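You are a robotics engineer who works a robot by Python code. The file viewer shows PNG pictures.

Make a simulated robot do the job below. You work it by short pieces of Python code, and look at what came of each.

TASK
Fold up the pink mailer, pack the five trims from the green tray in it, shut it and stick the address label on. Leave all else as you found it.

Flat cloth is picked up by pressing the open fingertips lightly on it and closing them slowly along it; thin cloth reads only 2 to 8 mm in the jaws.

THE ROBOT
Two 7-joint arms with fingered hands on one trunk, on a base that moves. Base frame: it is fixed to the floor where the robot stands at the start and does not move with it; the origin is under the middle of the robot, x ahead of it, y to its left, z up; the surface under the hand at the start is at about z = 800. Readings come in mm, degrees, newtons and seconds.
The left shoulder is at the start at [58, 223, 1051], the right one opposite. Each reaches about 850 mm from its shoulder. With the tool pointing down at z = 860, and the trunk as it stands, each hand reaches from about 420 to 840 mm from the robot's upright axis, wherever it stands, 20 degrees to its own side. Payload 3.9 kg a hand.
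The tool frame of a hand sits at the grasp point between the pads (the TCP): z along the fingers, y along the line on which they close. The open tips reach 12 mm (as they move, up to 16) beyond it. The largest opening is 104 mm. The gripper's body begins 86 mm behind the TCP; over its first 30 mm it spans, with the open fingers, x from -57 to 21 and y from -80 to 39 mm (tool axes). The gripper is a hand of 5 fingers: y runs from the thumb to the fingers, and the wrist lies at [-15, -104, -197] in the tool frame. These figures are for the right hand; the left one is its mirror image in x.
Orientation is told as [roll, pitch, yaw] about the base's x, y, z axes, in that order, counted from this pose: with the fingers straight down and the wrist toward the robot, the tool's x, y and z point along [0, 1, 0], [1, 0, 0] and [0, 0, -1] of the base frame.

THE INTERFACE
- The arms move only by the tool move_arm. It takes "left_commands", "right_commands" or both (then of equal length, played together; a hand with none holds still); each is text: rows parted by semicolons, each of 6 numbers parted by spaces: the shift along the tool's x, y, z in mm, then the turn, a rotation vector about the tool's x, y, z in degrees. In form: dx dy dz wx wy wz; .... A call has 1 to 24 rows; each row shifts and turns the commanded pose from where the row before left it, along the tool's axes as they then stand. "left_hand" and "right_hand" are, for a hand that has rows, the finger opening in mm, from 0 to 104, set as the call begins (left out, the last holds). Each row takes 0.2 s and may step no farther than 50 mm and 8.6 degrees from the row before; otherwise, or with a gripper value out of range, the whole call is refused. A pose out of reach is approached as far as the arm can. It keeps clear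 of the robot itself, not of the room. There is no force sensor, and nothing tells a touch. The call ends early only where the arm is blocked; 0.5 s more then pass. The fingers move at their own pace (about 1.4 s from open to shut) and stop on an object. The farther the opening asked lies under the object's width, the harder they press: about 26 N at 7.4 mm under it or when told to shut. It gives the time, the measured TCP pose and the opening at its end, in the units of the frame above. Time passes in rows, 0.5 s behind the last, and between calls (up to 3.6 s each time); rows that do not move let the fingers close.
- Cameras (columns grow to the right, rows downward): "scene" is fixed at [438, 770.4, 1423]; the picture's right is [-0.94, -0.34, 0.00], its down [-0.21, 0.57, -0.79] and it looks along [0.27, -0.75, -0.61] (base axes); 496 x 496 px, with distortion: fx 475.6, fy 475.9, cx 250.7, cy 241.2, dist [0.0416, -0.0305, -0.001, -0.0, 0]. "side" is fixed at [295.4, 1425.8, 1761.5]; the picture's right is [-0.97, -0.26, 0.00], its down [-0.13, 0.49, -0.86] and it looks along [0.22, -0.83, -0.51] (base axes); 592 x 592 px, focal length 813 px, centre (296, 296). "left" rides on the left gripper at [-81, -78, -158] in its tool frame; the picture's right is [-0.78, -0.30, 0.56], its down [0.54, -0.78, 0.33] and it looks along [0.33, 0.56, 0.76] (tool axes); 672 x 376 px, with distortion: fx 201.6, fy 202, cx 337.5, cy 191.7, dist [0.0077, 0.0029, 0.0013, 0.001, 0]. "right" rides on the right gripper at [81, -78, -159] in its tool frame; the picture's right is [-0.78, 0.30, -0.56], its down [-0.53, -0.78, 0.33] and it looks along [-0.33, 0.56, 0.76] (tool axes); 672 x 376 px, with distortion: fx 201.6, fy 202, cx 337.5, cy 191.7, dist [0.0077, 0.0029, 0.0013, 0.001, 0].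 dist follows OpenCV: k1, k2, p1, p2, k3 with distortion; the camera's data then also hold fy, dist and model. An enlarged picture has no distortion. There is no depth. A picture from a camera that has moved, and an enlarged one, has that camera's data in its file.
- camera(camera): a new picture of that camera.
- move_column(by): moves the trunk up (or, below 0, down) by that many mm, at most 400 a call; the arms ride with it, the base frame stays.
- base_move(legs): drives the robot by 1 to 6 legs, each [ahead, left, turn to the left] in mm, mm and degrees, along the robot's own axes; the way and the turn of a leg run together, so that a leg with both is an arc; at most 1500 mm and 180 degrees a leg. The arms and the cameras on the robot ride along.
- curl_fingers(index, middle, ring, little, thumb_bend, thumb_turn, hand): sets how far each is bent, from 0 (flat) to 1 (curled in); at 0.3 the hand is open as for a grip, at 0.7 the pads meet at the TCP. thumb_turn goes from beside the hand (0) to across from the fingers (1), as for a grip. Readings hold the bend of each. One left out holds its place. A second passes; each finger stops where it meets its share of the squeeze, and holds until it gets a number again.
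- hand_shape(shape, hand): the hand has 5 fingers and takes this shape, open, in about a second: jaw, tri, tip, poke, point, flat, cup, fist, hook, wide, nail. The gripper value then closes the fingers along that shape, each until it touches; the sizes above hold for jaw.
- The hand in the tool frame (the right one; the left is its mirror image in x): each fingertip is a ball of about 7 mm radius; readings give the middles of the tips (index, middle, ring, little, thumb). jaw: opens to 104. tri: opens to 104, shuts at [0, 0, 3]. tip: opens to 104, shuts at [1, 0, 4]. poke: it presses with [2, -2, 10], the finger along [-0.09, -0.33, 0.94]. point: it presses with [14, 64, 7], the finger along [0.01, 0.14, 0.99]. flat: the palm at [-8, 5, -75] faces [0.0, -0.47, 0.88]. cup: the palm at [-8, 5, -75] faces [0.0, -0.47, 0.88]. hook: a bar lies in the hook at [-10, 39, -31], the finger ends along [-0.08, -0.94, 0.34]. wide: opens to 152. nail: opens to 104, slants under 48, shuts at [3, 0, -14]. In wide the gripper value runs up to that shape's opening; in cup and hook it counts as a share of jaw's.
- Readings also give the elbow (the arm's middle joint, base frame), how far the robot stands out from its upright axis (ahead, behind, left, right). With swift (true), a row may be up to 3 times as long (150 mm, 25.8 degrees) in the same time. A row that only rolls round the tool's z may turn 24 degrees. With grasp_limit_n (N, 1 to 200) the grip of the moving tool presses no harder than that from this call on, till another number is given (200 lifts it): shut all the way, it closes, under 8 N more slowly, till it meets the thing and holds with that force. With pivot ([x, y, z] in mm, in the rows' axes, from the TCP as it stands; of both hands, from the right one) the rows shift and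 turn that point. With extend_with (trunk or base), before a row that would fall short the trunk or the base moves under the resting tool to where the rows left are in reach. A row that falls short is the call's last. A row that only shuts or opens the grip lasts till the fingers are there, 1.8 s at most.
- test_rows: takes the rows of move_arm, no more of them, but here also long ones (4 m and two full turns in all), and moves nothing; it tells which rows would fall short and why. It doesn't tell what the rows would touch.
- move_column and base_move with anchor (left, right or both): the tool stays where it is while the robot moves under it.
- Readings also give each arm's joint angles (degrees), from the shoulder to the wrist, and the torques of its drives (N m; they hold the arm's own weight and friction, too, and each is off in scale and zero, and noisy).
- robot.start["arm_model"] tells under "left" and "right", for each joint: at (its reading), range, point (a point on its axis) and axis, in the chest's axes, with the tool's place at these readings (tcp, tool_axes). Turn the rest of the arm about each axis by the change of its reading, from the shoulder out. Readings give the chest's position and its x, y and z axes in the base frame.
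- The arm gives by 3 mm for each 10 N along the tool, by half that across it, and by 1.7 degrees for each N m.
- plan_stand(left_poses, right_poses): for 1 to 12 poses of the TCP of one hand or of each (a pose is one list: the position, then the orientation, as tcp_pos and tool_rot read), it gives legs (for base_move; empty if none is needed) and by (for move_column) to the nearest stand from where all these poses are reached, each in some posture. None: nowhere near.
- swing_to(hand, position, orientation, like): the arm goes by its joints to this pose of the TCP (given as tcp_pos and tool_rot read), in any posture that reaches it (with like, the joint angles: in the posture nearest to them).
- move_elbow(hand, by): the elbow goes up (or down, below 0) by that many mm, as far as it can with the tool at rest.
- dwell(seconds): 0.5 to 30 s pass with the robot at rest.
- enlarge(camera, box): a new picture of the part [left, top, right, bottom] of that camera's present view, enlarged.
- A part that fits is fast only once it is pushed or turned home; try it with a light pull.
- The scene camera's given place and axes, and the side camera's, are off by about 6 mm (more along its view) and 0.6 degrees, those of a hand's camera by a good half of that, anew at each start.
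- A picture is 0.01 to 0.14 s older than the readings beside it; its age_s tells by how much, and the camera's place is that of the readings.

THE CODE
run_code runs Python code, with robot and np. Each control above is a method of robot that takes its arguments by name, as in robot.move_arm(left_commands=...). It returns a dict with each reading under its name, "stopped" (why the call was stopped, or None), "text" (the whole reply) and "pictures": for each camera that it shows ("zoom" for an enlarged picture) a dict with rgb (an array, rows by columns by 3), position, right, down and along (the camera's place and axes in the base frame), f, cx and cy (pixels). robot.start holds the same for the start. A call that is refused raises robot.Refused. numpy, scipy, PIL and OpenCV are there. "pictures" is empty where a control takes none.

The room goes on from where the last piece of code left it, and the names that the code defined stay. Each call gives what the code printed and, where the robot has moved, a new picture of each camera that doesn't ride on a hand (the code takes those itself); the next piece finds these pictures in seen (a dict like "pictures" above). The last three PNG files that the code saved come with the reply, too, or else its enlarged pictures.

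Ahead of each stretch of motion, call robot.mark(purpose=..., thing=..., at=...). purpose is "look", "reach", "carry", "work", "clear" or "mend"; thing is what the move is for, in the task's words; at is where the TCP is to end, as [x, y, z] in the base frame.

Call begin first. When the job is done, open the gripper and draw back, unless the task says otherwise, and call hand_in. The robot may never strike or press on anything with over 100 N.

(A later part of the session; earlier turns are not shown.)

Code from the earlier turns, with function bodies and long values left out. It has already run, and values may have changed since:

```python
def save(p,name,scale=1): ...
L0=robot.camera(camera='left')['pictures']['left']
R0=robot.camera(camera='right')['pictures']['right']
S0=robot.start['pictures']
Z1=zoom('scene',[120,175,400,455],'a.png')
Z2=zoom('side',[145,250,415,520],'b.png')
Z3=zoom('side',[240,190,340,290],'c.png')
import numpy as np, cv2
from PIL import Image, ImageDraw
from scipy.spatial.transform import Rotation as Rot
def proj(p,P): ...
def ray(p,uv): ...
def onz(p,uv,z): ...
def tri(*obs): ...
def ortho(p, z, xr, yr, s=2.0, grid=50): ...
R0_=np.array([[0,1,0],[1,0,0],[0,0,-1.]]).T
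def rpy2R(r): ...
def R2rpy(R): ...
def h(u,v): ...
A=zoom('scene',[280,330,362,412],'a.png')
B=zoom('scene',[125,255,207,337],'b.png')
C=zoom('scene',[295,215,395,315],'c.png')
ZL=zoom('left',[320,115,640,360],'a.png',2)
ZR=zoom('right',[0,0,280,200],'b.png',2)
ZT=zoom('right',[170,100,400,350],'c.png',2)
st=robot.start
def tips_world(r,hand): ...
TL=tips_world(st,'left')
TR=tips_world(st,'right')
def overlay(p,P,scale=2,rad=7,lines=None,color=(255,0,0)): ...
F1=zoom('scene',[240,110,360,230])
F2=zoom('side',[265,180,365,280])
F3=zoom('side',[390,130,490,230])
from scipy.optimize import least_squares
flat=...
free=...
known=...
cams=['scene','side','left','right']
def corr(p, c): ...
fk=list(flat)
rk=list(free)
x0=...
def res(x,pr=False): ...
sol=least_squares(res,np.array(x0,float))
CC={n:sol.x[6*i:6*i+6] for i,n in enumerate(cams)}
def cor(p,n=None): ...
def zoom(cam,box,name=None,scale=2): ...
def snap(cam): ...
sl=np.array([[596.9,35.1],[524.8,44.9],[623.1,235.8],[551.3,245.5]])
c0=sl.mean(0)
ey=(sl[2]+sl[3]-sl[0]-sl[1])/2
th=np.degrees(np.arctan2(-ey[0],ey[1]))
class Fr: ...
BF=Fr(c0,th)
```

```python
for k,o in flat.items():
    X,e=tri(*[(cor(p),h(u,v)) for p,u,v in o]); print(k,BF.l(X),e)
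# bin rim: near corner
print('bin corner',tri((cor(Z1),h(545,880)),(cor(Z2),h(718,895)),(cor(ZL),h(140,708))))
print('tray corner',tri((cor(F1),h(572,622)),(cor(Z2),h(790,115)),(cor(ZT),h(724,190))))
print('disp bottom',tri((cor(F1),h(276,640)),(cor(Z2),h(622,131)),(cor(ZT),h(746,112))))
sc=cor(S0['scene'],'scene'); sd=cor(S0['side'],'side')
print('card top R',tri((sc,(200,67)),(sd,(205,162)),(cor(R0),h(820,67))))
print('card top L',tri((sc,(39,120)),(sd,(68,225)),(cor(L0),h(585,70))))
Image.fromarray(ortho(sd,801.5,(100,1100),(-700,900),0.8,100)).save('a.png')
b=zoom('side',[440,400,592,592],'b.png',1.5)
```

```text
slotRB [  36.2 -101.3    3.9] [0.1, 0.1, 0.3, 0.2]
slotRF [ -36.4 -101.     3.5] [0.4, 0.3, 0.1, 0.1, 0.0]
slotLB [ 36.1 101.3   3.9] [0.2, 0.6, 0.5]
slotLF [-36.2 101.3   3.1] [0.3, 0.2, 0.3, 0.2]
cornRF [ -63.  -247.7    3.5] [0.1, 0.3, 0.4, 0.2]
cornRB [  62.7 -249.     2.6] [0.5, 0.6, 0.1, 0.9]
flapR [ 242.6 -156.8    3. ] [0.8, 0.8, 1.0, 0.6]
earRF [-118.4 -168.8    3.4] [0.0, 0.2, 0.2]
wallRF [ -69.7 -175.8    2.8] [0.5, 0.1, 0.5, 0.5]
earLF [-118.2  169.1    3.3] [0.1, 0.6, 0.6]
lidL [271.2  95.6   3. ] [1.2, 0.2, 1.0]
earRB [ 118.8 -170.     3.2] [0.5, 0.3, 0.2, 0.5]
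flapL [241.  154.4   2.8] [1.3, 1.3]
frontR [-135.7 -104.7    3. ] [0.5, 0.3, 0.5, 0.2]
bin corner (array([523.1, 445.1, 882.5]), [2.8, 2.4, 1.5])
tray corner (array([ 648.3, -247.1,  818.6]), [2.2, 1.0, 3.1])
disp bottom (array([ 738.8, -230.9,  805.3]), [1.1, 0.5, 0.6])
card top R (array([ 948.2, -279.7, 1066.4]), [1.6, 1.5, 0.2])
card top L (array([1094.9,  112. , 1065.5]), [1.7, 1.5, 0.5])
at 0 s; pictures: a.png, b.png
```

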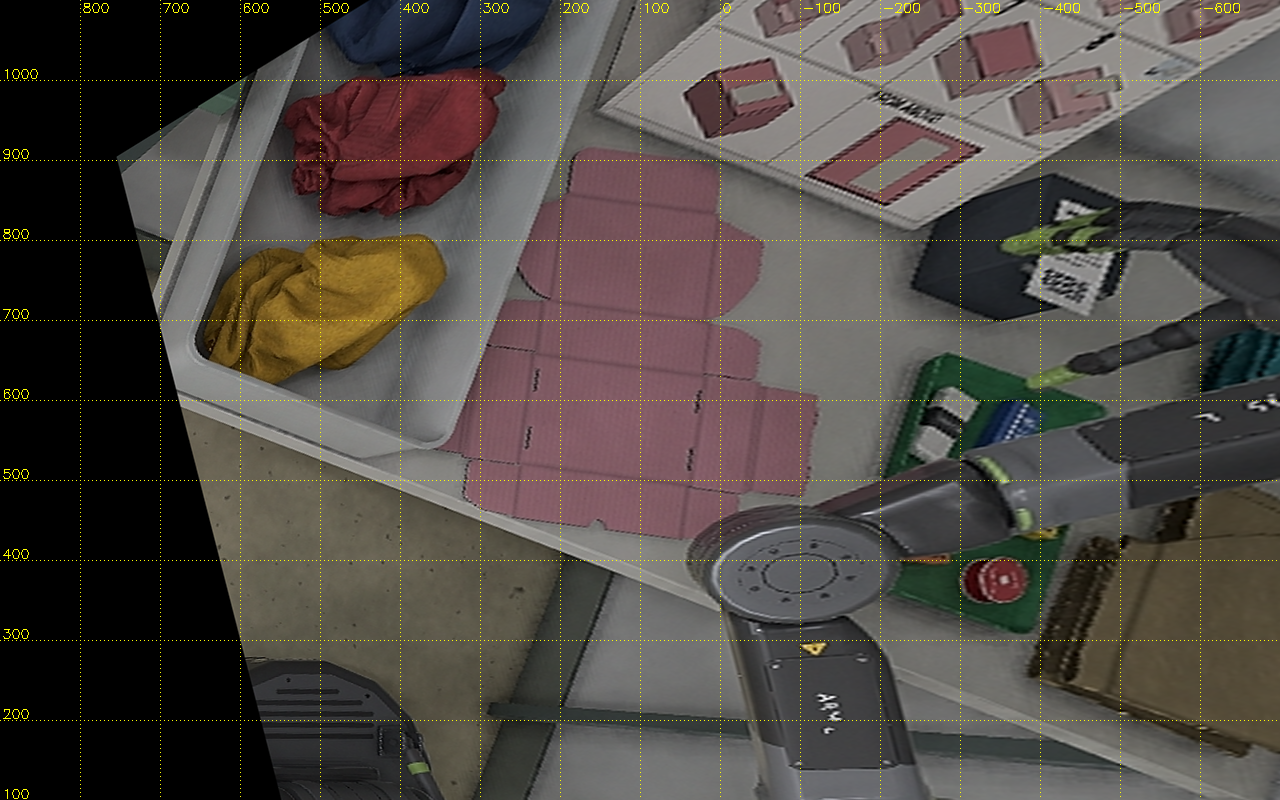

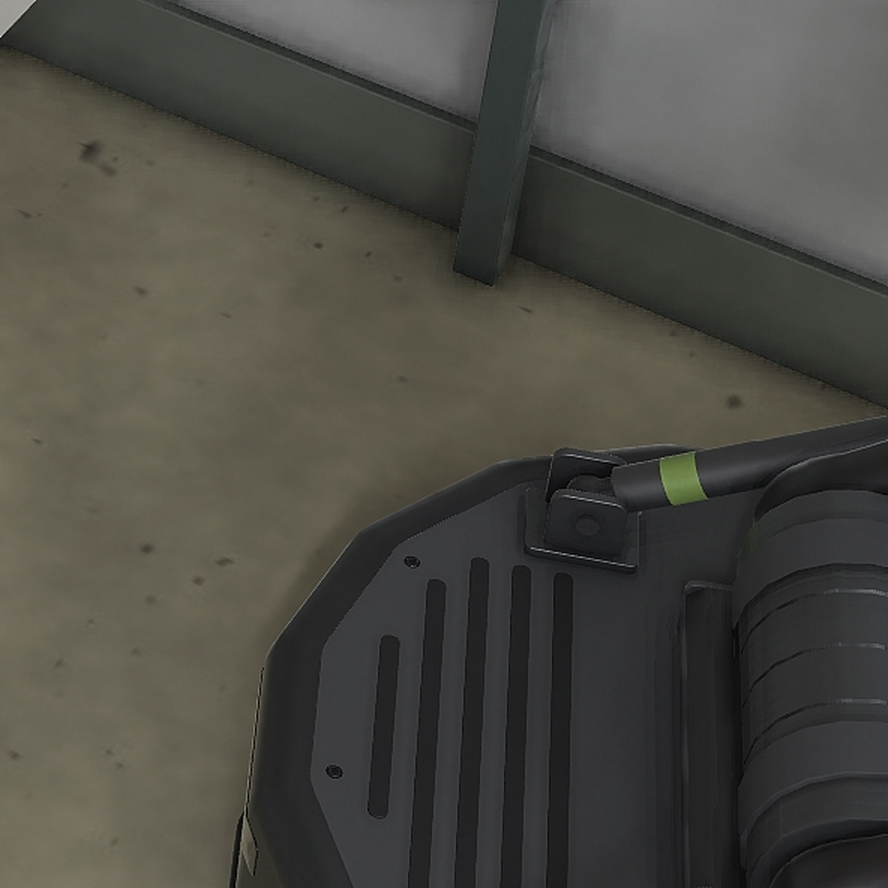

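```python
AM=robot.start['arm_model']
def fk(hand,q):
    m=AM[hand]; R=np.eye(3); t=np.zeros(3); pts=[];axs=[]
    for i in range(7):
        a=np.array(m['axis'][i]);a/=np.linalg.norm(a); p=np.array(m['point'][i])
        pts.append(R@p+t); axs.append(R@a)
        Ri=Rot.from_rotvec(a*np.radians(q[i]-m['at'][i])).as_matrix()
        t=t+R@(p-Ri@p); R=R@Ri
    return R@np.array(m['tcp'])+t, R@np.array(m['tool_axes']).T, np.array(pts),np.array(axs)
def chest(r): return np.array(r['chest position']),np.array(r['chest axes']).T
def ik(hand,P,R,ch,q0,it=60,center=0.05):
    cp,cR=ch; P=cR.T@(P-cp); R=cR.T@R
    rg=np.array(AM[hand]['range']); q=np.array(q0,float); mid=rg.mean(1); hw=(rg[:,1]-rg[:,0])/2
    for k in range(it):
        p,r,pts,ax=fk(hand,q)
        e=np.r_[P-p,200*Rot.from_matrix(R@r.T).as_rotvec()]
        J=np.vstack([np.cross(ax,p-pts).T,200*ax.T])
        Ji=J.T@np.linalg.inv(J@J.T+25*np.eye(6))
        g=-np.sign(q-mid)*np.abs((q-mid)/hw)**5*center*(1 if k<it-8 else 0)
        dq=Ji@e+(np.eye(7)-Ji@J)@g*4
        dq*=min(1,0.3/np.abs(dq).max()) if np.abs(dq).max()>0 else 1
        q=np.clip(q+np.degrees(dq),rg[:,0],rg[:,1])
    p,r,pts,ax=fk(hand,q)
    err=np.linalg.norm(P-p)+np.degrees(np.linalg.norm(Rot.from_matrix(R@r.T).as_rotvec()))
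    return q,err,np.minimum(q-rg[:,0],rg[:,1]-q).min(),pts@cR.T+cp
def ori(yaw=0,pitch=0,roll=0):
    # yaw about up; pitch>0: fingers point forward (wrist low); roll about the forward axis
    return Rot.from_euler('ZYX',[yaw,-pitch,roll],degrees=True).as_matrix()@R0_
ch=chest(st)
tests=[('front',(-120,-40,20),(0,20,0)),('front2',(-60,-40,60),(0,-20,0)),('side',(0,-230,10),(90,20,0)),('side2',(0,-100,30),(90,0,0)),('side3',(0,-100,120),(90,-20,0)),('hold',(0,-30,15),(60,0,0)),('back',(140,-60,40),(30,0,0)),('lidflap',(80,-150,150),(60,60,0)),('tuck',(40,-40,240),(30,40,0)),('tray',(-50,-400,20),(-20,0,0)),('tray2',(-50,-400,20),(70,0,0)),('label',(250,-300,75),(0,85,0)),('lab2',(-50,-20,80),(0,85,0))]
for D in (520,600):
  for dz in (0,100):
    print('D',D,'dz',dz)
    for n,P,o in tests:
        best=None
        for q0 in (st['right_joint angles'],[60,40,0,90,0,-60,0],[60,40,40,90,-40,-60,-30]):
            q,e,mg,pts=ik('right',np.array(P)+[D,0,801.5],ori(*o),(ch[0]+[0,0,dz],ch[1]),q0)
            if best is None or (mg-10*e)>best[0]: best=(mg-10*e,q,e,mg,pts[3])
        print('  ',n,np.round(best[1]),round(best[2],1),round(best[3]),np.round(best[4]))
```

```text
D 520 dz 0
   front [ 14.  -7. -42. 140. -36. -96.  20.] 0.0 4 [  96. -171.  727.]
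   front2 [105.  26. -91. 107.  79. -87.  81.] 0.0 28 [ 359. -350. 1079.]
   side [ 57.  46. -35.  78. 112. -86. -71.] 0.0 29 [ 243. -452.  904.]
   side2 [ 77.  36. -60.  89.  97. -78. -43.] 0.0 37 [ 317. -401.  954.]
   side3 [105.  29. -82.  84. 103. -87. -33.] 0.0 28 [ 352. -364. 1081.]
   hold [ 71.  29. -58. 100.  67. -73.   0.] 0.0 42 [ 322. -368.  919.]
   back [ 76.  17. -49.  74.  49. -76.  11.] 0.0 39 [ 355. -302.  933.]
   lidflap [ 43.  21.   1.  91. 100. -62. -55.] 0.0 44 [ 241. -343.  805.]
   tuck [ 65.  21. -29. 121.  31. -77.  25.] 0.0 23 [ 322. -329.  885.]
   tray [ 28.  70. -13. 121.  47. -83.  52.] 0.0 23 [ 114. -528.  944.]
   tray2 [ 50.  70. -30.  88. 106. -83. -61.] 0.0 32 [ 151. -526.  966.]
   label [ 47.  18. -16.  55.  27.  33.  -4.] 0.0 41 [ 262. -319.  811.]
   lab2 [ -2.  -5. -33. 114.  43.  30. -66.] 0.0 18 [   8. -181.  728.]
D 520 dz 100
   front [  4.   4. -43. 130. -36. -77.  35.] 0.0 14 [  40. -233.  822.]
   front2 [ 80.  25. -79. 106.  57. -93.  76.] 0.0 22 [ 346. -345. 1051.]
   side [ 49.  41. -33.  69. 107. -84. -83.] 0.0 31 [ 234. -428.  963.]
   side2 [ 64.  33. -56.  85.  88. -74. -51.] 0.0 41 [ 296. -387.  994.]
   side3 [ 92.  30. -79.  87.  92. -82. -34.] 0.0 33 [ 350. -368. 1112.]
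   hold [ 55.  25. -52.  95.  56. -69. -10.] 0.0 46 [ 283. -346.  945.]
   back [ 64.  13. -44.  70.  40. -68.   5.] 0.0 36 [ 328. -284.  973.]
   lidflap [ 35.  17.   3.  83. 103. -64. -72.] 0.0 40 [ 212. -320.  876.]
   tuck [ 44.  16. -25. 123.  22. -67.  15.] 0.0 21 [ 253. -306.  899.]
   tray [ 13.  43.   2. 116.  26. -83.  34.] 0.0 28 [  92. -447.  912.]
   tray2 [ 36.  62. -24.  83.  99. -77. -69.] 0.0 38 [ 145. -510. 1016.]
   label [55.  8.  6. 19. -9. 58. 11.] 0.0 17 [ 304. -268.  937.]
   lab2 [  1.   1. -37.  96.  39.  48. -53.] 0.0 24 [  24. -217.  823.]
D 600 dz 0
   front [ 29.   0. -38. 127. -22. -96.  30.] 0.0 17 [ 184. -211.  746.]
   front2 [ 99.  21. -83.  88.  74. -90.  65.] 0.0 25 [ 371. -322. 1048.]
   side [ 72.  34. -41.  49. 108. -92. -82.] 0.0 23 [ 313. -394.  934.]
   side2 [ 83.  25. -60.  63.  96. -82. -57.] 0.0 33 [ 352. -344.  970.]
   side3 [104.  18. -79.  57. 100. -91. -49.] 0.0 24 [ 375. -303. 1078.]
   hold [ 75.  21. -55.  79.  70. -72. -14.] 0.0 43 [ 346. -323.  928.]
   back [ 85.   3. -42.  39.  47. -68.  -8.] 0.0 26 [ 378. -228.  979.]
   lidflap [ 57.  17.  -1.  67.  99. -65. -66.] 0.0 40 [ 301. -316.  850.]
   tuck [ 70.  20. -33. 103.  35. -64.  20.] 0.0 41 [ 337. -326.  912.]
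   tray [ 44.  52. -19. 104.  38. -89.  39.] 0.0 26 [ 190. -479.  892.]
   tray2 [ 70.  57. -45.  67. 102. -86. -67.] 0.0 29 [ 230. -491.  969.]
   label [ 74.   9. -20.   5.  14.  53.  10.] 17.5 3 [ 358. -268.  925.]
   lab2 [ 10.  -9. -27. 102.  42.  27. -61.] 0.0 14 [  77. -160.  728.]
D 600 dz 100
   front [ 18.   5. -40. 119. -26. -78.  38.] 0.0 25 [ 123. -241.  828.]
   front2 [ 76.  18. -67.  87.  51. -94.  59.] 0.0 21 [ 350. -307. 1027.]
   side [ 67.  27. -36.  35. 101. -91. -96.] 0.0 24 [ 317. -360. 1002.]
   side2 [ 72.  21. -55.  58.  89. -78. -65.] 0.0 37 [ 338. -327. 1015.]
   side3 [ 92.  19. -76.  60.  91. -86. -50.] 0.0 29 [ 372. -309. 1112.]
   hold [ 62.  17. -50.  73.  61. -67. -23.] 0.0 40 [ 319. -304.  968.]
   back [ 77.   0. -39.  31.  44. -57. -13.] 0.0 23 [ 367. -213. 1040.]
   lidflap [ 51.  13.   3.  58. 102. -69. -82.] 0.0 36 [ 285. -299.  925.]
   tuck [ 55.  19. -31. 105.  28. -55.  15.] 0.0 39 [ 292. -318.  940.]
   tray [ 30.  35.  -3.  99.  21. -82.  26.] 0.0 33 [ 169. -409.  903.]
   tray2 [ 57.  51. -37.  61.  96. -82. -75.] 0.0 33 [ 227. -471. 1017.]
   label [59.  9. -6. 19.  2. 52.  9.] 64.7 17 [ 317. -270.  954.]
   lab2 [ 13.  -2. -33.  85.  40.  46. -49.] 0.0 21 [  91. -199.  824.]
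at 0 s; pictures: none, as the robot has not moved
```

```python
from scipy.spatial.transform import Slerp
LOG=[]; last=robot.start; CMD={}
def meas(hand,r=None):
    r=r or last; return np.array(r[hand+'_tcp_pos'],float),rpy2R(r[hand+'_tool_rot'])
def sync(*hands):
    for hd in (hands or ('left','right')): CMD[hd]=meas(hd)
def got(r):
    global last
    LOG.append(r); last=r
    if r['stopped']: print('STOPPED:',r['stopped'])
    return r
def tips(hand,r=None): return tips_world(r or last,hand)
def rep(*hands):
    for hd in (hands or ('left','right')):
        p,R=meas(hd); cp,cR=CMD[hd]
        e=Rot.from_matrix(BF.R.T@R@R0_.T).as_euler('ZYX',degrees=True)*[1,-1,1]
        print(hd,'t',last['time_s'],'box',BF.l(p),'ypr',e,'err',(p-cp)@BF.R,round(np.degrees(Rot.from_matrix(R@cR.T).magnitude()),1),'gap',last[hd+'_finger_gap'],'bend',last[hd+'_bend'])
        print('   tips',*BF.l(tips(hd)),'\n   q',np.array(last[hd+'_joint angles']),'elb',BF.l(last[hd+'_elbow']))
def pose(P,yaw=0,pitch=0,roll=0,at=(0,0,0),F=None):
    # pose in the box frame such that the tool point `at` lies at P
    F=F or BF; R=F.R@ori(yaw,pitch,roll); return F.w(P)-R@np.array(at,float),R
def rows_from(start,poses):
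    p,R=start; out=[]
    for p2,R2 in poses:
        d=R.T@(p2-p); w=np.degrees(Rot.from_matrix(R.T@R2).as_rotvec())
        out.append(' '.join('%.3f'%v for v in np.r_[d,w])); p,R=p2,R2
    return '; '.join(out)
def nseg(a,b,step,ang):
    return max(1,int(np.ceil(max(np.linalg.norm(b[0]-a[0])/step,np.degrees(Rot.from_matrix(a[1].T@b[1]).magnitude())/ang)-1e-6)))
def interp(a,b,n):
    w=Rot.from_matrix(a[1].T@b[1]).as_rotvec()
    return [(a[0]+(b[0]-a[0])*k/n,a[1]@Rot.from_rotvec(w*k/n).as_matrix()) for k in range(1,n+1)]
def plan(left=None,right=None,step=45,ang=8.2):
    W={h_:w for h_,w in(('left',left),('right',right)) if w}
    n=max(len(w) for w in W.values()); out={h_:[] for h_ in W}; cur={h_:CMD[h_] for h_ in W}
    for i in range(n):
        tg={h_:(w[i] if i<len(w) and w[i] is not None else cur[h_]) for h_,w in W.items()}
        s=step[min(i,len(step)-1)] if isinstance(step,(list,tuple)) else step
        k=max(nseg(cur[h_],tg[h_],s,ang) for h_ in W)
        for h_ in W: out[h_]+=interp(cur[h_],tg[h_],k); cur[h_]=tg[h_]
    return out
def test(left=None,right=None,step=45,ang=8.2):
    W={h_:w for h_,w in(('left',left),('right',right)) if w}
    n=max(len(w) for w in W.values())
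    kw={}
    for h_,w in W.items():
        cur=CMD[h_]; ww=[]
        for i in range(n):
            cur=w[i] if i<len(w) and w[i] is not None else cur; ww.append(cur)
        kw[h_+'_commands']=rows_from(CMD[h_],ww)
    print(robot.test_rows(**kw)['text'])
def go(left=None,right=None,lh=None,rh=None,step=45,ang=8.2,**kw):
    P=plan(left,right,step,ang); n=len(next(iter(P.values())))
    nc=int(np.ceil(n/24)); sz=int(np.ceil(n/nc))
    for i in range(0,n,sz):
        a=dict(kw)
        for h_,ps in P.items(): a[h_+'_commands']=rows_from(CMD[h_],ps[i:i+sz])
        if i==0:
            if lh is not None: a['left_hand']=lh
            if rh is not None: a['right_hand']=rh
        r=got(robot.move_arm(**a))
        for h_,ps in P.items(): CMD[h_]=ps[i:i+sz][-1]
        if r['stopped']: print(r['text']); sync(*P.keys()); return False
    return True
def mark(purpose,thing,ps): robot.mark(purpose=purpose,thing=thing,at=[round(float(v),1) for v in (ps[0] if isinstance(ps,tuple) else ps)])
mark('reach','pink mailer',BF.w([10,50,15]))
r=got(robot.base_move(legs=[[14,163,-7.5]]))
r=got(robot.move_column(by=60))
print(r['text']); sync(); rep()
```

```text
time_s: 3.3
left_tcp_pos: [624.8, 234.0, 1151.8]
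left_tool_rot: [0.2, 0.2, -7.3]
left_finger_gap: 103.4
left_shape: jaw
left_bend: [0.3, 0.3, 0.3, 0.3, 0.3, 0.97]
left_fingertips: [[-7.0, 58.0, 2.4], [11.1, 59.3, 4.2], [28.7, 60.3, 0.3], [43.9, 57.4, -19.1], [-0.2, -58.8, 1.4]]
left_joint angles: [91.3, 16.7, -33.8, 81.1, 39.6, -115.1, 32.1]
left_joint torques: [13.73, 0.08, 2.42, 1.63, -0.3, 0.58, 0.08]
left_elbow: [412.2, 414.5, 1110.0]
right_tcp_pos: [410.6, -166.6, 1115.1]
right_tool_rot: [0.2, 0.3, -7.3]
right_finger_gap: 103.5
right_shape: jaw
right_bend: [0.3, 0.3, 0.3, 0.3, 0.3, 0.97]
right_fingertips: [[5.4, 57.2, 3.6], [-11.3, 58.6, 3.9], [-28.3, 58.9, 0.2], [-42.4, 57.8, -19.2], [0.0, -59.1, 1.8]]
right_joint angles: [-1.3, 129.5, 27.5, 119.7, 105.9, -57.8, 48.8]
right_joint torques: [8.78, 9.23, 4.81, -3.89, -0.11, 0.46, -0.12]
right_elbow: [41.4, -316.6, 1327.5]
trunk travel left (down, up): [-235.0, 156.0]
robot x, y, heading: [22.9, 157.2, -7.2]
stands out: [662.0, 400.0, 381.0, 552.0]
chest position: [21.2, 157.2, 1119.7]
chest axes: [[0.9879, -0.1264, -0.0904], [0.127, 0.9919, 0.0008], [0.0896, -0.0123, 0.9959]]
left t 3.3 box [ 38.1  99.5 350.3] ypr [ 0.2 -0.2  0.2] err [0. 0. 0.] 0.0 gap 103.4 bend [0.3, 0.3, 0.3, 0.3, 0.3, 0.97]
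   tips [ 96.2  92.7 347.7] [ 97.4 110.8 345.9] [ 98.4 128.4 349.9] [ 95.5 143.5 369.4] [-20.7  99.1 349.1] 
   q [  91.3   16.7  -33.8   81.1   39.6 -115.1   32.1] elb [-196.1  250.8  308.5]
right t 3.3 box [-122.1 -325.6  313.6] ypr [ 0.2 -0.3  0.2] err [0. 0. 0.] 0.0 gap 103.5 bend [0.3, 0.3, 0.3, 0.3, 0.3, 0.97]
   tips [ -64.9 -320.   309.7] [ -63.5 -336.7  309.4] [ -63.1 -353.7  313. ] [ -64.  -367.9  332.3] [-181.2 -325.8  312.1] 
   q [ -1.3 129.5  27.5 119.7 105.9 -57.8  48.8] elb [-468.6 -522.4  526. ]
at 3 s; pictures: scene, side
```

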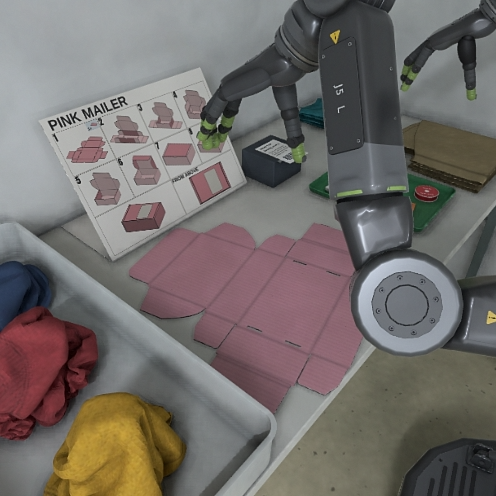

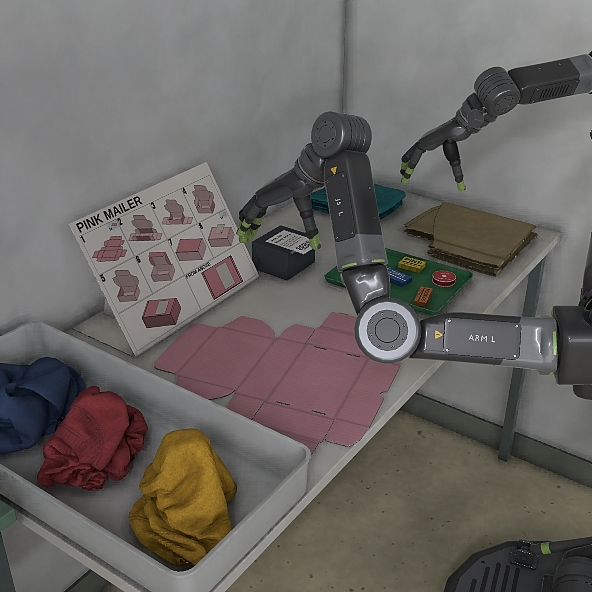

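```python
mark('reach','pink mailer front wall',BF.w([-135,-45,60]))
r=got(robot.hand_shape(shape='nail',hand='right')); print(r['right_fingertips'],r['right_bend'],r['right_finger_gap'])
Lh=pose([10,50,50],-60); Rh=pose([-135,-45,60],0,10)
test([Lh],[Rh])
```

```text
[[-0.1, 58.3, 2.0], [-8.9, -2.7, -44.2], [-24.6, -6.1, -50.2], [-36.7, -9.1, -55.9], [0.0, -59.1, 1.8]] [0.31, 0.92, 0.92, 0.93, 0.3, 0.97] 97.7
right hand would fall short: row 1 (row 1: joint 1, 2 at its end (1 is at the shoulder); short by 115.0 mm and 4.0 degrees; another posture of the arm reaches the last pose; with extend_with the robot looks for a place from which the rows are in reach)
left fingertips at the last pose, as now bent (base frame): [[606.0, 134.0, 850.0], [622.0, 139.0, 849.0], [638.0, 145.0, 853.0], [650.0, 153.0, 872.0], [566.0, 244.0, 851.0]]
right fingertips at the last pose, as now bent (base frame): [[490.0, 106.0, 871.0], [421.0, 106.0, 908.0], [414.0, 91.0, 912.0], [409.0, 79.0, 920.0], [376.0, 121.0, 851.0]]
at 4 s; pictures: scene, side
```

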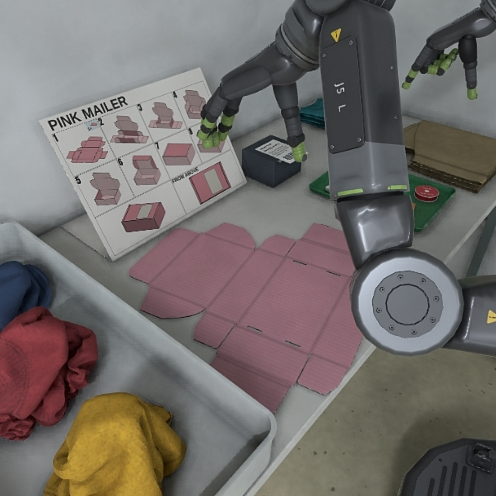

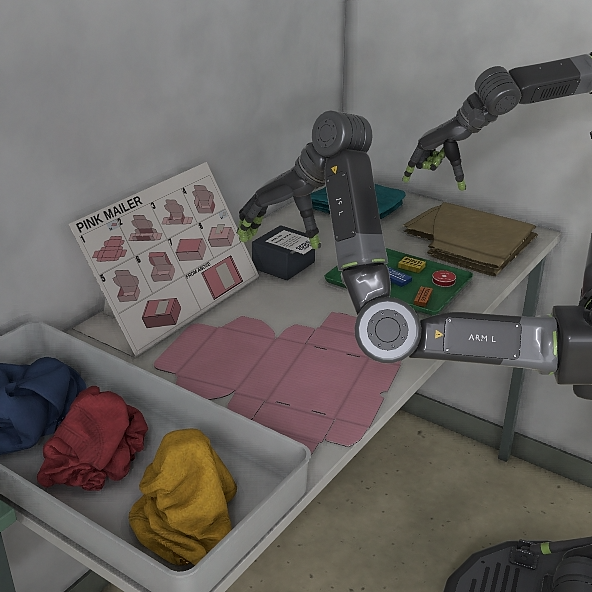

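```python
ch=chest(last)
for hd in('left','right'):
    p,R,_,_=fk(hd,last[hd+'_joint angles']); print(ch[0]+ch[1]@p,last[hd+'_tcp_pos'])
q,e,mg,pts=ik('right',*Rh,ch,[45,25,-45,110,20,-75,30],center=0.01); print(q,e,mg,BF.l(pts[3]))
def swing(hand,ps,like=None):
    kw=dict(hand=hand,position=[float(v) for v in ps[0]],orientation=[float(v) for v in R2rpy(ps[1])])
    if like is not None: kw['like']=[float(v) for v in like]
    r=got(robot.swing_to(**kw)); CMD[hand]=ps; return r
Rh=pose([-135,-45,75],0,10)
swing('right',Rh,q)
go([Lh],[pose([-135,-45,50],0,10)],lh=0,rh=24)
rep(); print(last['right_fingertips'],last['left_fingertips'])
Rp=snap('right'); save(Rp,'a.png',2); Lp=snap('left'); save(Lp,'b.png',2)
```

```text
[ 621.6  235.5 1154.1] [624.2, 235.2, 1152.2]
[ 407.3 -165.7 1118.2] [410.0, -166.8, 1117.0]
[  38.     5.3  -55.8  123.7   -9.4 -111.2   52.2] 1.4077343610336186e-13 3.762561125838431 [-324.4 -290.4   46.3]
Traceback (most recent call last):
  File "code14", line 11, in <module>
    swing('right',Rh,q)
    ~~~~~^^^^^^^^^^^^^^
  File "code14", line 9, in swing
    r=got(robot.swing_to(**kw)); CMD[hand]=ps; return r
          ~~~~~~~~~~~~~~^^^^^^
Refused: it found no way there; nothing moved
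at 6 s; pictures: scene, side
```

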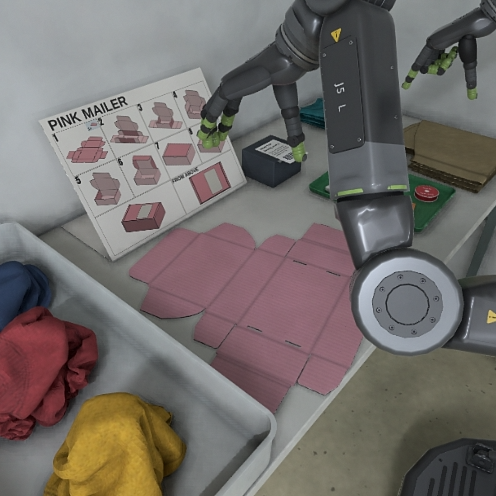

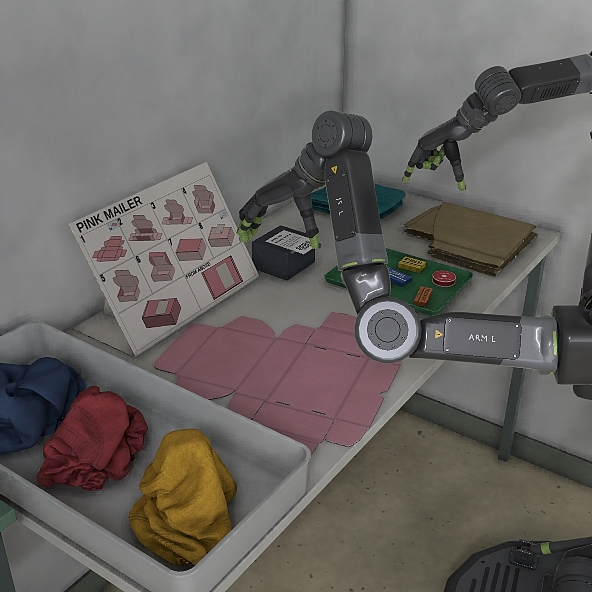

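```python
def family(hand,ps,ch=None):
    ch=ch or chest(last); s=1 if hand=='right' else 1
    out=[]
    for q0 in ([10,10,-20,120,-20,-70,10],[30,30,-30,120,10,-80,30],[50,45,-50,120,40,-80,50],[70,45,-70,110,60,-80,60],[100,30,-90,110,80,-80,70],[20,80,-10,120,60,-70,50]):
        q,e,mg,pts=ik(hand,*ps,ch,q0,it=25,center=0.0)
        if e<1: out.append((q,mg,BF.l(pts[3])))
    return out
for yaw,pitch in((0,10),(20,10),(30,10),(30,20),(45,10)):
    print(yaw,pitch)
    for q,mg,el in family('right',pose([-135,-45,60],yaw,pitch)): print('   ',np.round(q),round(mg),np.round(el))
test(right=[pose([-100,-200,150],30,10),pose([-135,-45,60],30,10)])
```

```text
0 10
    [ 14. -18. -37. 124. -35. -97.  18.] 5 [-449. -165.   13.]
    [  33.    2.  -52.  124.  -15. -110.   46.] 5 [-346. -272.   32.]
    [  54.   14.  -70.  124.    7. -112.   73.] 3 [-263. -335.  109.]
    [  72.   17.  -85.  124.   22. -107.   92.] 8 [-218. -355.  191.]
    [  95.   15. -106.  124.   37.  -95.  113.] 20 [-190. -343.  308.]
    [  51.   13.  -67.  124.    4. -112.   70.] 3 [-272. -329.   97.]
20 10
    [ 18. -10. -32. 127. -11. -97.   7.] 13 [-425. -211.    6.]
    [ 34.  10. -47. 127.   4. -98.  35.] 17 [-343. -318.   37.]
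    [ 53.  22. -66. 127.  17. -94.  58.] 17 [-275. -383.  115.]
    [ 70.  27. -83. 127.  24. -88.  74.] 17 [-237. -405.  190.]
    [  92.   25. -104.  127.   30.  -78.   93.] 17 [-208. -399.  293.]
    [ 48.  20. -62. 127.  14. -95.  53.] 17 [-289. -372.   94.]
30 10
    [ 20.  -6. -30. 127.   2. -96.   2.] 17 [-411. -235.    6.]
    [ 35.  13. -45. 127.  14. -93.  28.] 17 [-341. -339.   42.]
    [ 53.  26. -64. 127.  23. -85.  50.] 17 [-281. -404.  120.]
    [ 69.  31. -80. 127.  28. -78.  64.] 17 [-247. -426.  190.]
    [  90.   30. -101.  127.   31.  -69.   81.] 17 [-220. -425.  284.]
    [ 47.  23. -58. 127.  21. -88.  44.] 17 [-297. -390.   94.]
30 20
    [ 14.  -1. -31. 131.   1. -82.   4.] 13 [-446. -263.   -6.]
    [ 28.  17. -46. 131.   7. -81.  28.] 13 [-375. -360.   29.]
    [ 47.  29. -65. 131.  10. -77.  51.] 13 [-309. -421.  101.]
    [ 63.  34. -82. 131.  12. -74.  67.] 13 [-268. -441.  169.]
    [  85.   33. -104.  131.   13.  -70.   87.] 13 [-230. -437.  261.]
    [ 40.  26. -58. 131.   9. -78.  44.] 13 [-330. -406.   74.]
45 10
    [ 24.   1. -27. 125.  21. -94.  -5.] 19 [-386. -273.   12.]
    [ 37.  19. -43. 125.  31. -84.  17.] 19 [-332. -371.   57.]
    [ 54.  31. -61. 125.  36. -73.  34.] 19 [-287. -429.  130.]
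    [ 68.  35. -77. 125.  38. -64.  46.] 19 [-261. -450.  193.]
    [ 87.  36. -98. 125.  37. -54.  61.] 19 [-238. -453.  274.]
    [ 47.  27. -54. 125.  35. -77.  27.] 19 [-304. -410.   99.]
right hand would fall short: row 2 (row 2: joint 1, 2 at its end (1 is at the shoulder); short by 51.0 mm and 0.0 degrees; another posture of the arm reaches the last pose; with extend_with the robot looks for a place from which the rows are in reach)
right fingertips at the last pose, as now bent (base frame): [[486.0, 135.0, 871.0], [426.0, 101.0, 909.0], [427.0, 84.0, 916.0], [430.0, 72.0, 923.0], [379.0, 91.0, 851.0]]
at 8 s; pictures: scene, side
```

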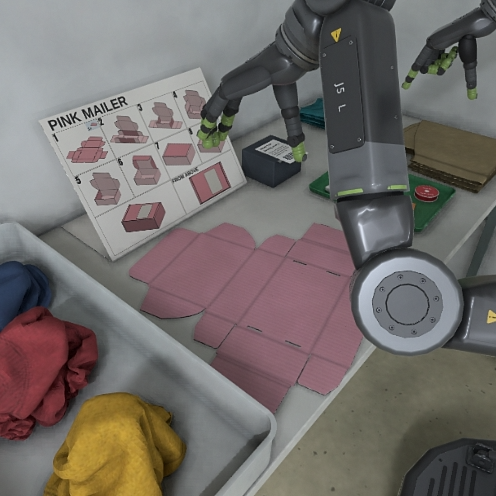

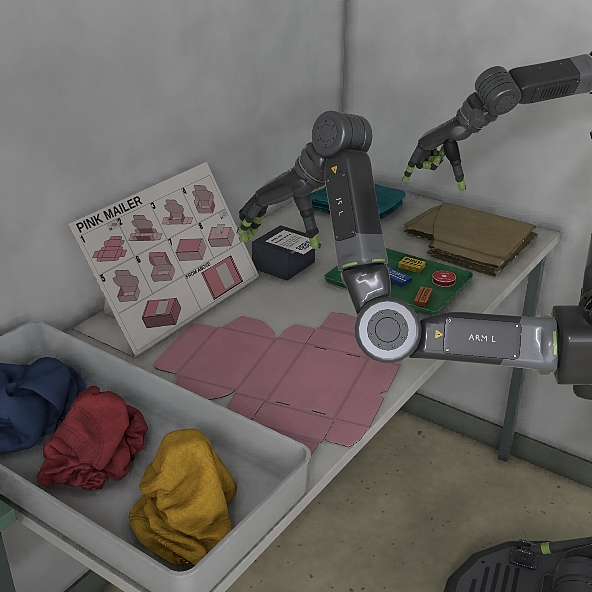

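```python
ok=False
for P in ([-135,-50,120],[-125,-120,160],[-110,-220,200]):
    Rh=pose(P,20,10); q,e,mg,pts=ik('right',*Rh,chest(last),[53,25,-66,127,17,-94,58],center=0.0)
    try:
        swing('right',Rh,q); ok=True; print('swung',P,q); break
    except robot.Refused as ex: print(P,ex)
if ok:
    Rh=pose([-135,-50,50],20,10)
    test([Lh],[Rh])
    go([Lh],[Rh],lh=0,rh=24)
    rep(); print(last['right_fingertips'],last['left_fingertips'])
    Rp=snap('right'); save(Rp,'a.png',2); Lp=snap('left'); save(Lp,'b.png',2)
```

```text
swung [-135, -50, 120] [  59.7   19.9  -60.3  129.9   25.1 -102.2   57.5]
every row is in reach
left fingertips at the last pose, as now bent (base frame): [[606.0, 134.0, 850.0], [622.0, 139.0, 849.0], [638.0, 145.0, 853.0], [650.0, 153.0, 872.0], [566.0, 244.0, 851.0]]
right fingertips at the last pose, as now bent (base frame): [[490.0, 121.0, 860.0], [425.0, 97.0, 897.0], [423.0, 80.0, 904.0], [423.0, 68.0, 911.0], [376.0, 96.0, 839.0]]
left t 20.1 box [ 9.6 50.8 51.1] ypr [-59.8   0.3  -0.3] err [-0.4  0.8  1.1] 0.5 gap 43.0 bend [0.56, 0.55, 0.55, 0.52, 0.51, 1.0]
   tips [17.4 26.5 46.8] [31.6 33.5 47. ] [46.8 40.7 51.8] [61.8 44.6 62.8] [-6.3 78.7 47.3] 
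   q [ 58.5  28.1 -43.2  86.8  67.5 -76.4 -20.7] elb [-268.7  312.8  149. ]
right t 20.1 box [-134.7  -50.3   49.8] ypr [20.1  9.9 -0.3] err [ 0.3 -0.3 -0.2] 0.3 gap 24.5 bend [0.71, 0.93, 0.95, 0.96, 0.5, 1.0]
   tips [-120.3  -42.8   66.8] [-143.7  -62.8   95.2] [-141.2  -78.4  103.5] [-139.1  -91.4  109.7] [-156.4  -56.    61.2] 
   q [ 54.3  24.3 -68.8 127.9  16.7 -92.3  60.5] elb [-272.9 -393.   120.5]
[[2.0, 18.8, -14.0], [-8.9, -4.7, -46.9], [-24.5, -6.3, -55.5], [-37.4, -7.6, -61.9], [2.0, -20.0, -15.1]] [[-5.5, 24.8, 4.5], [10.3, 25.9, 4.2], [27.0, 27.4, -0.7], [41.9, 31.6, -11.8], [0.3, -32.2, 3.6]]
at 21 s; pictures: scene, side, a.png, b.png
```

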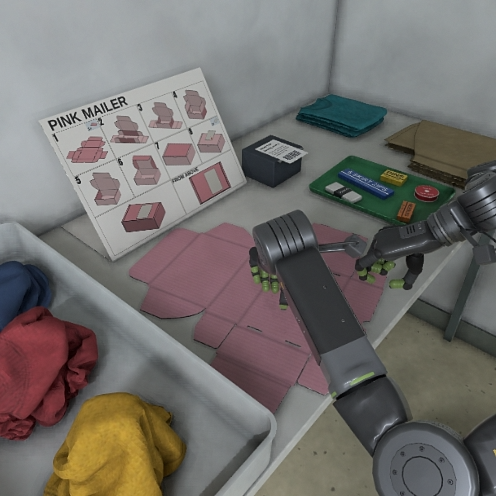

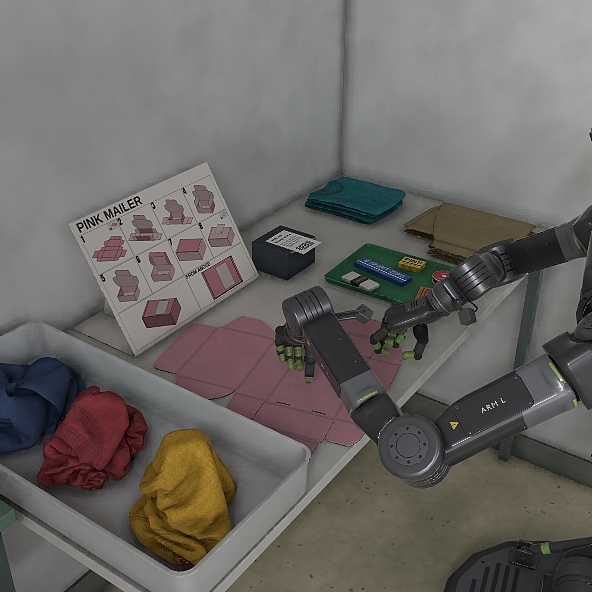

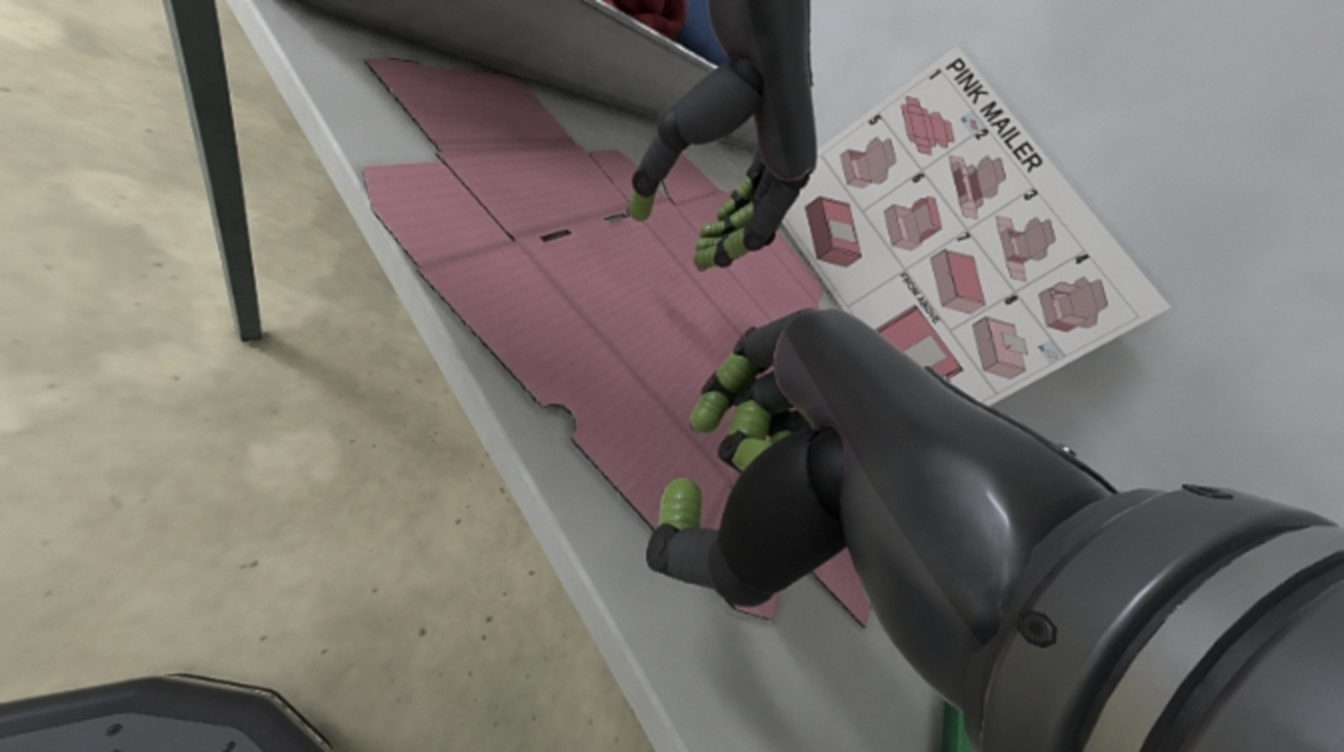

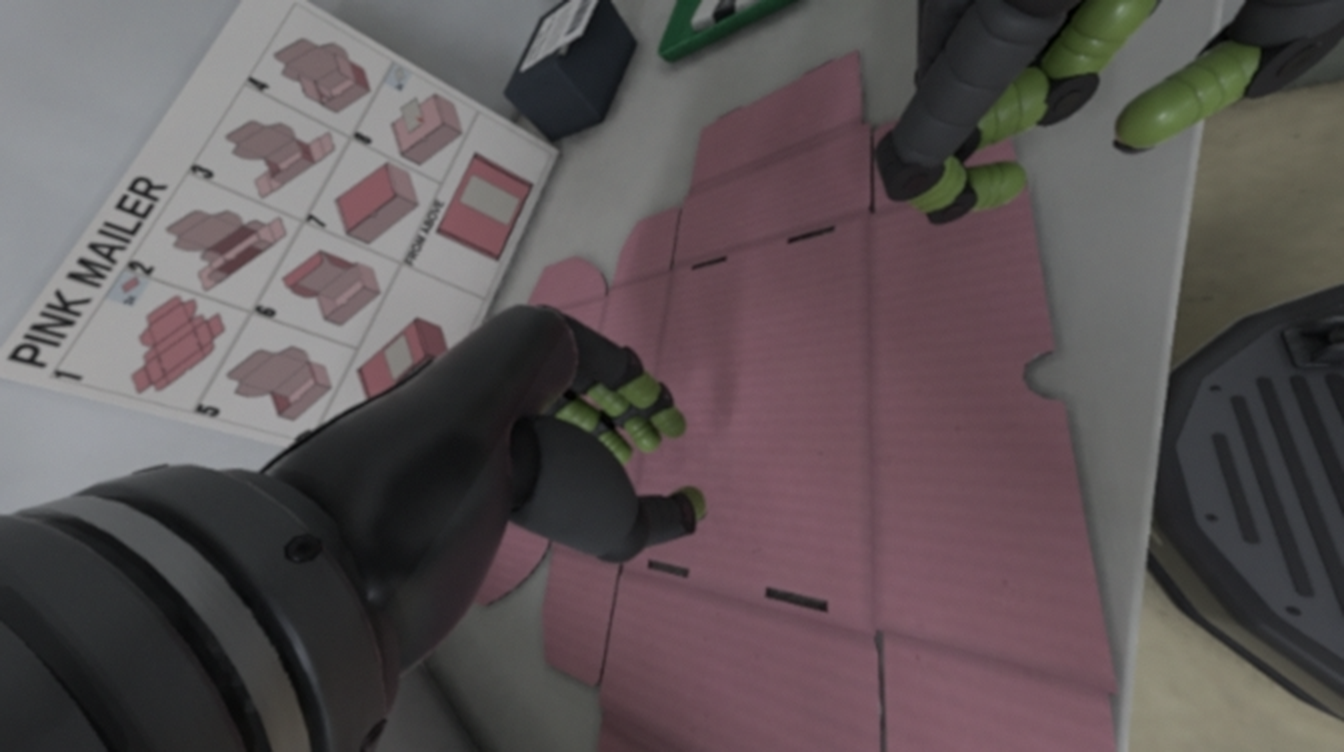

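```python
N1=zoom('scene',[352,240,434,322]); N2=zoom('side',[350,295,448,393])
T=tips('right')
overlay(N1,T).save('a.png')
N3=zoom('left',[500,0,672,100]); overlay(N3,T).save('b.png')
a=ortho(BF.cam(snap('left')),3.2,(-160,100),(-260,180),2.5,20); b=ortho(BF.cam(snap('right')),3.2,(-160,100),(-260,180),2.5,20)
Image.fromarray(np.vstack([a,b])).save('c.png')
```

```text
at 21 s; pictures: a.png, b.png, c.png
```

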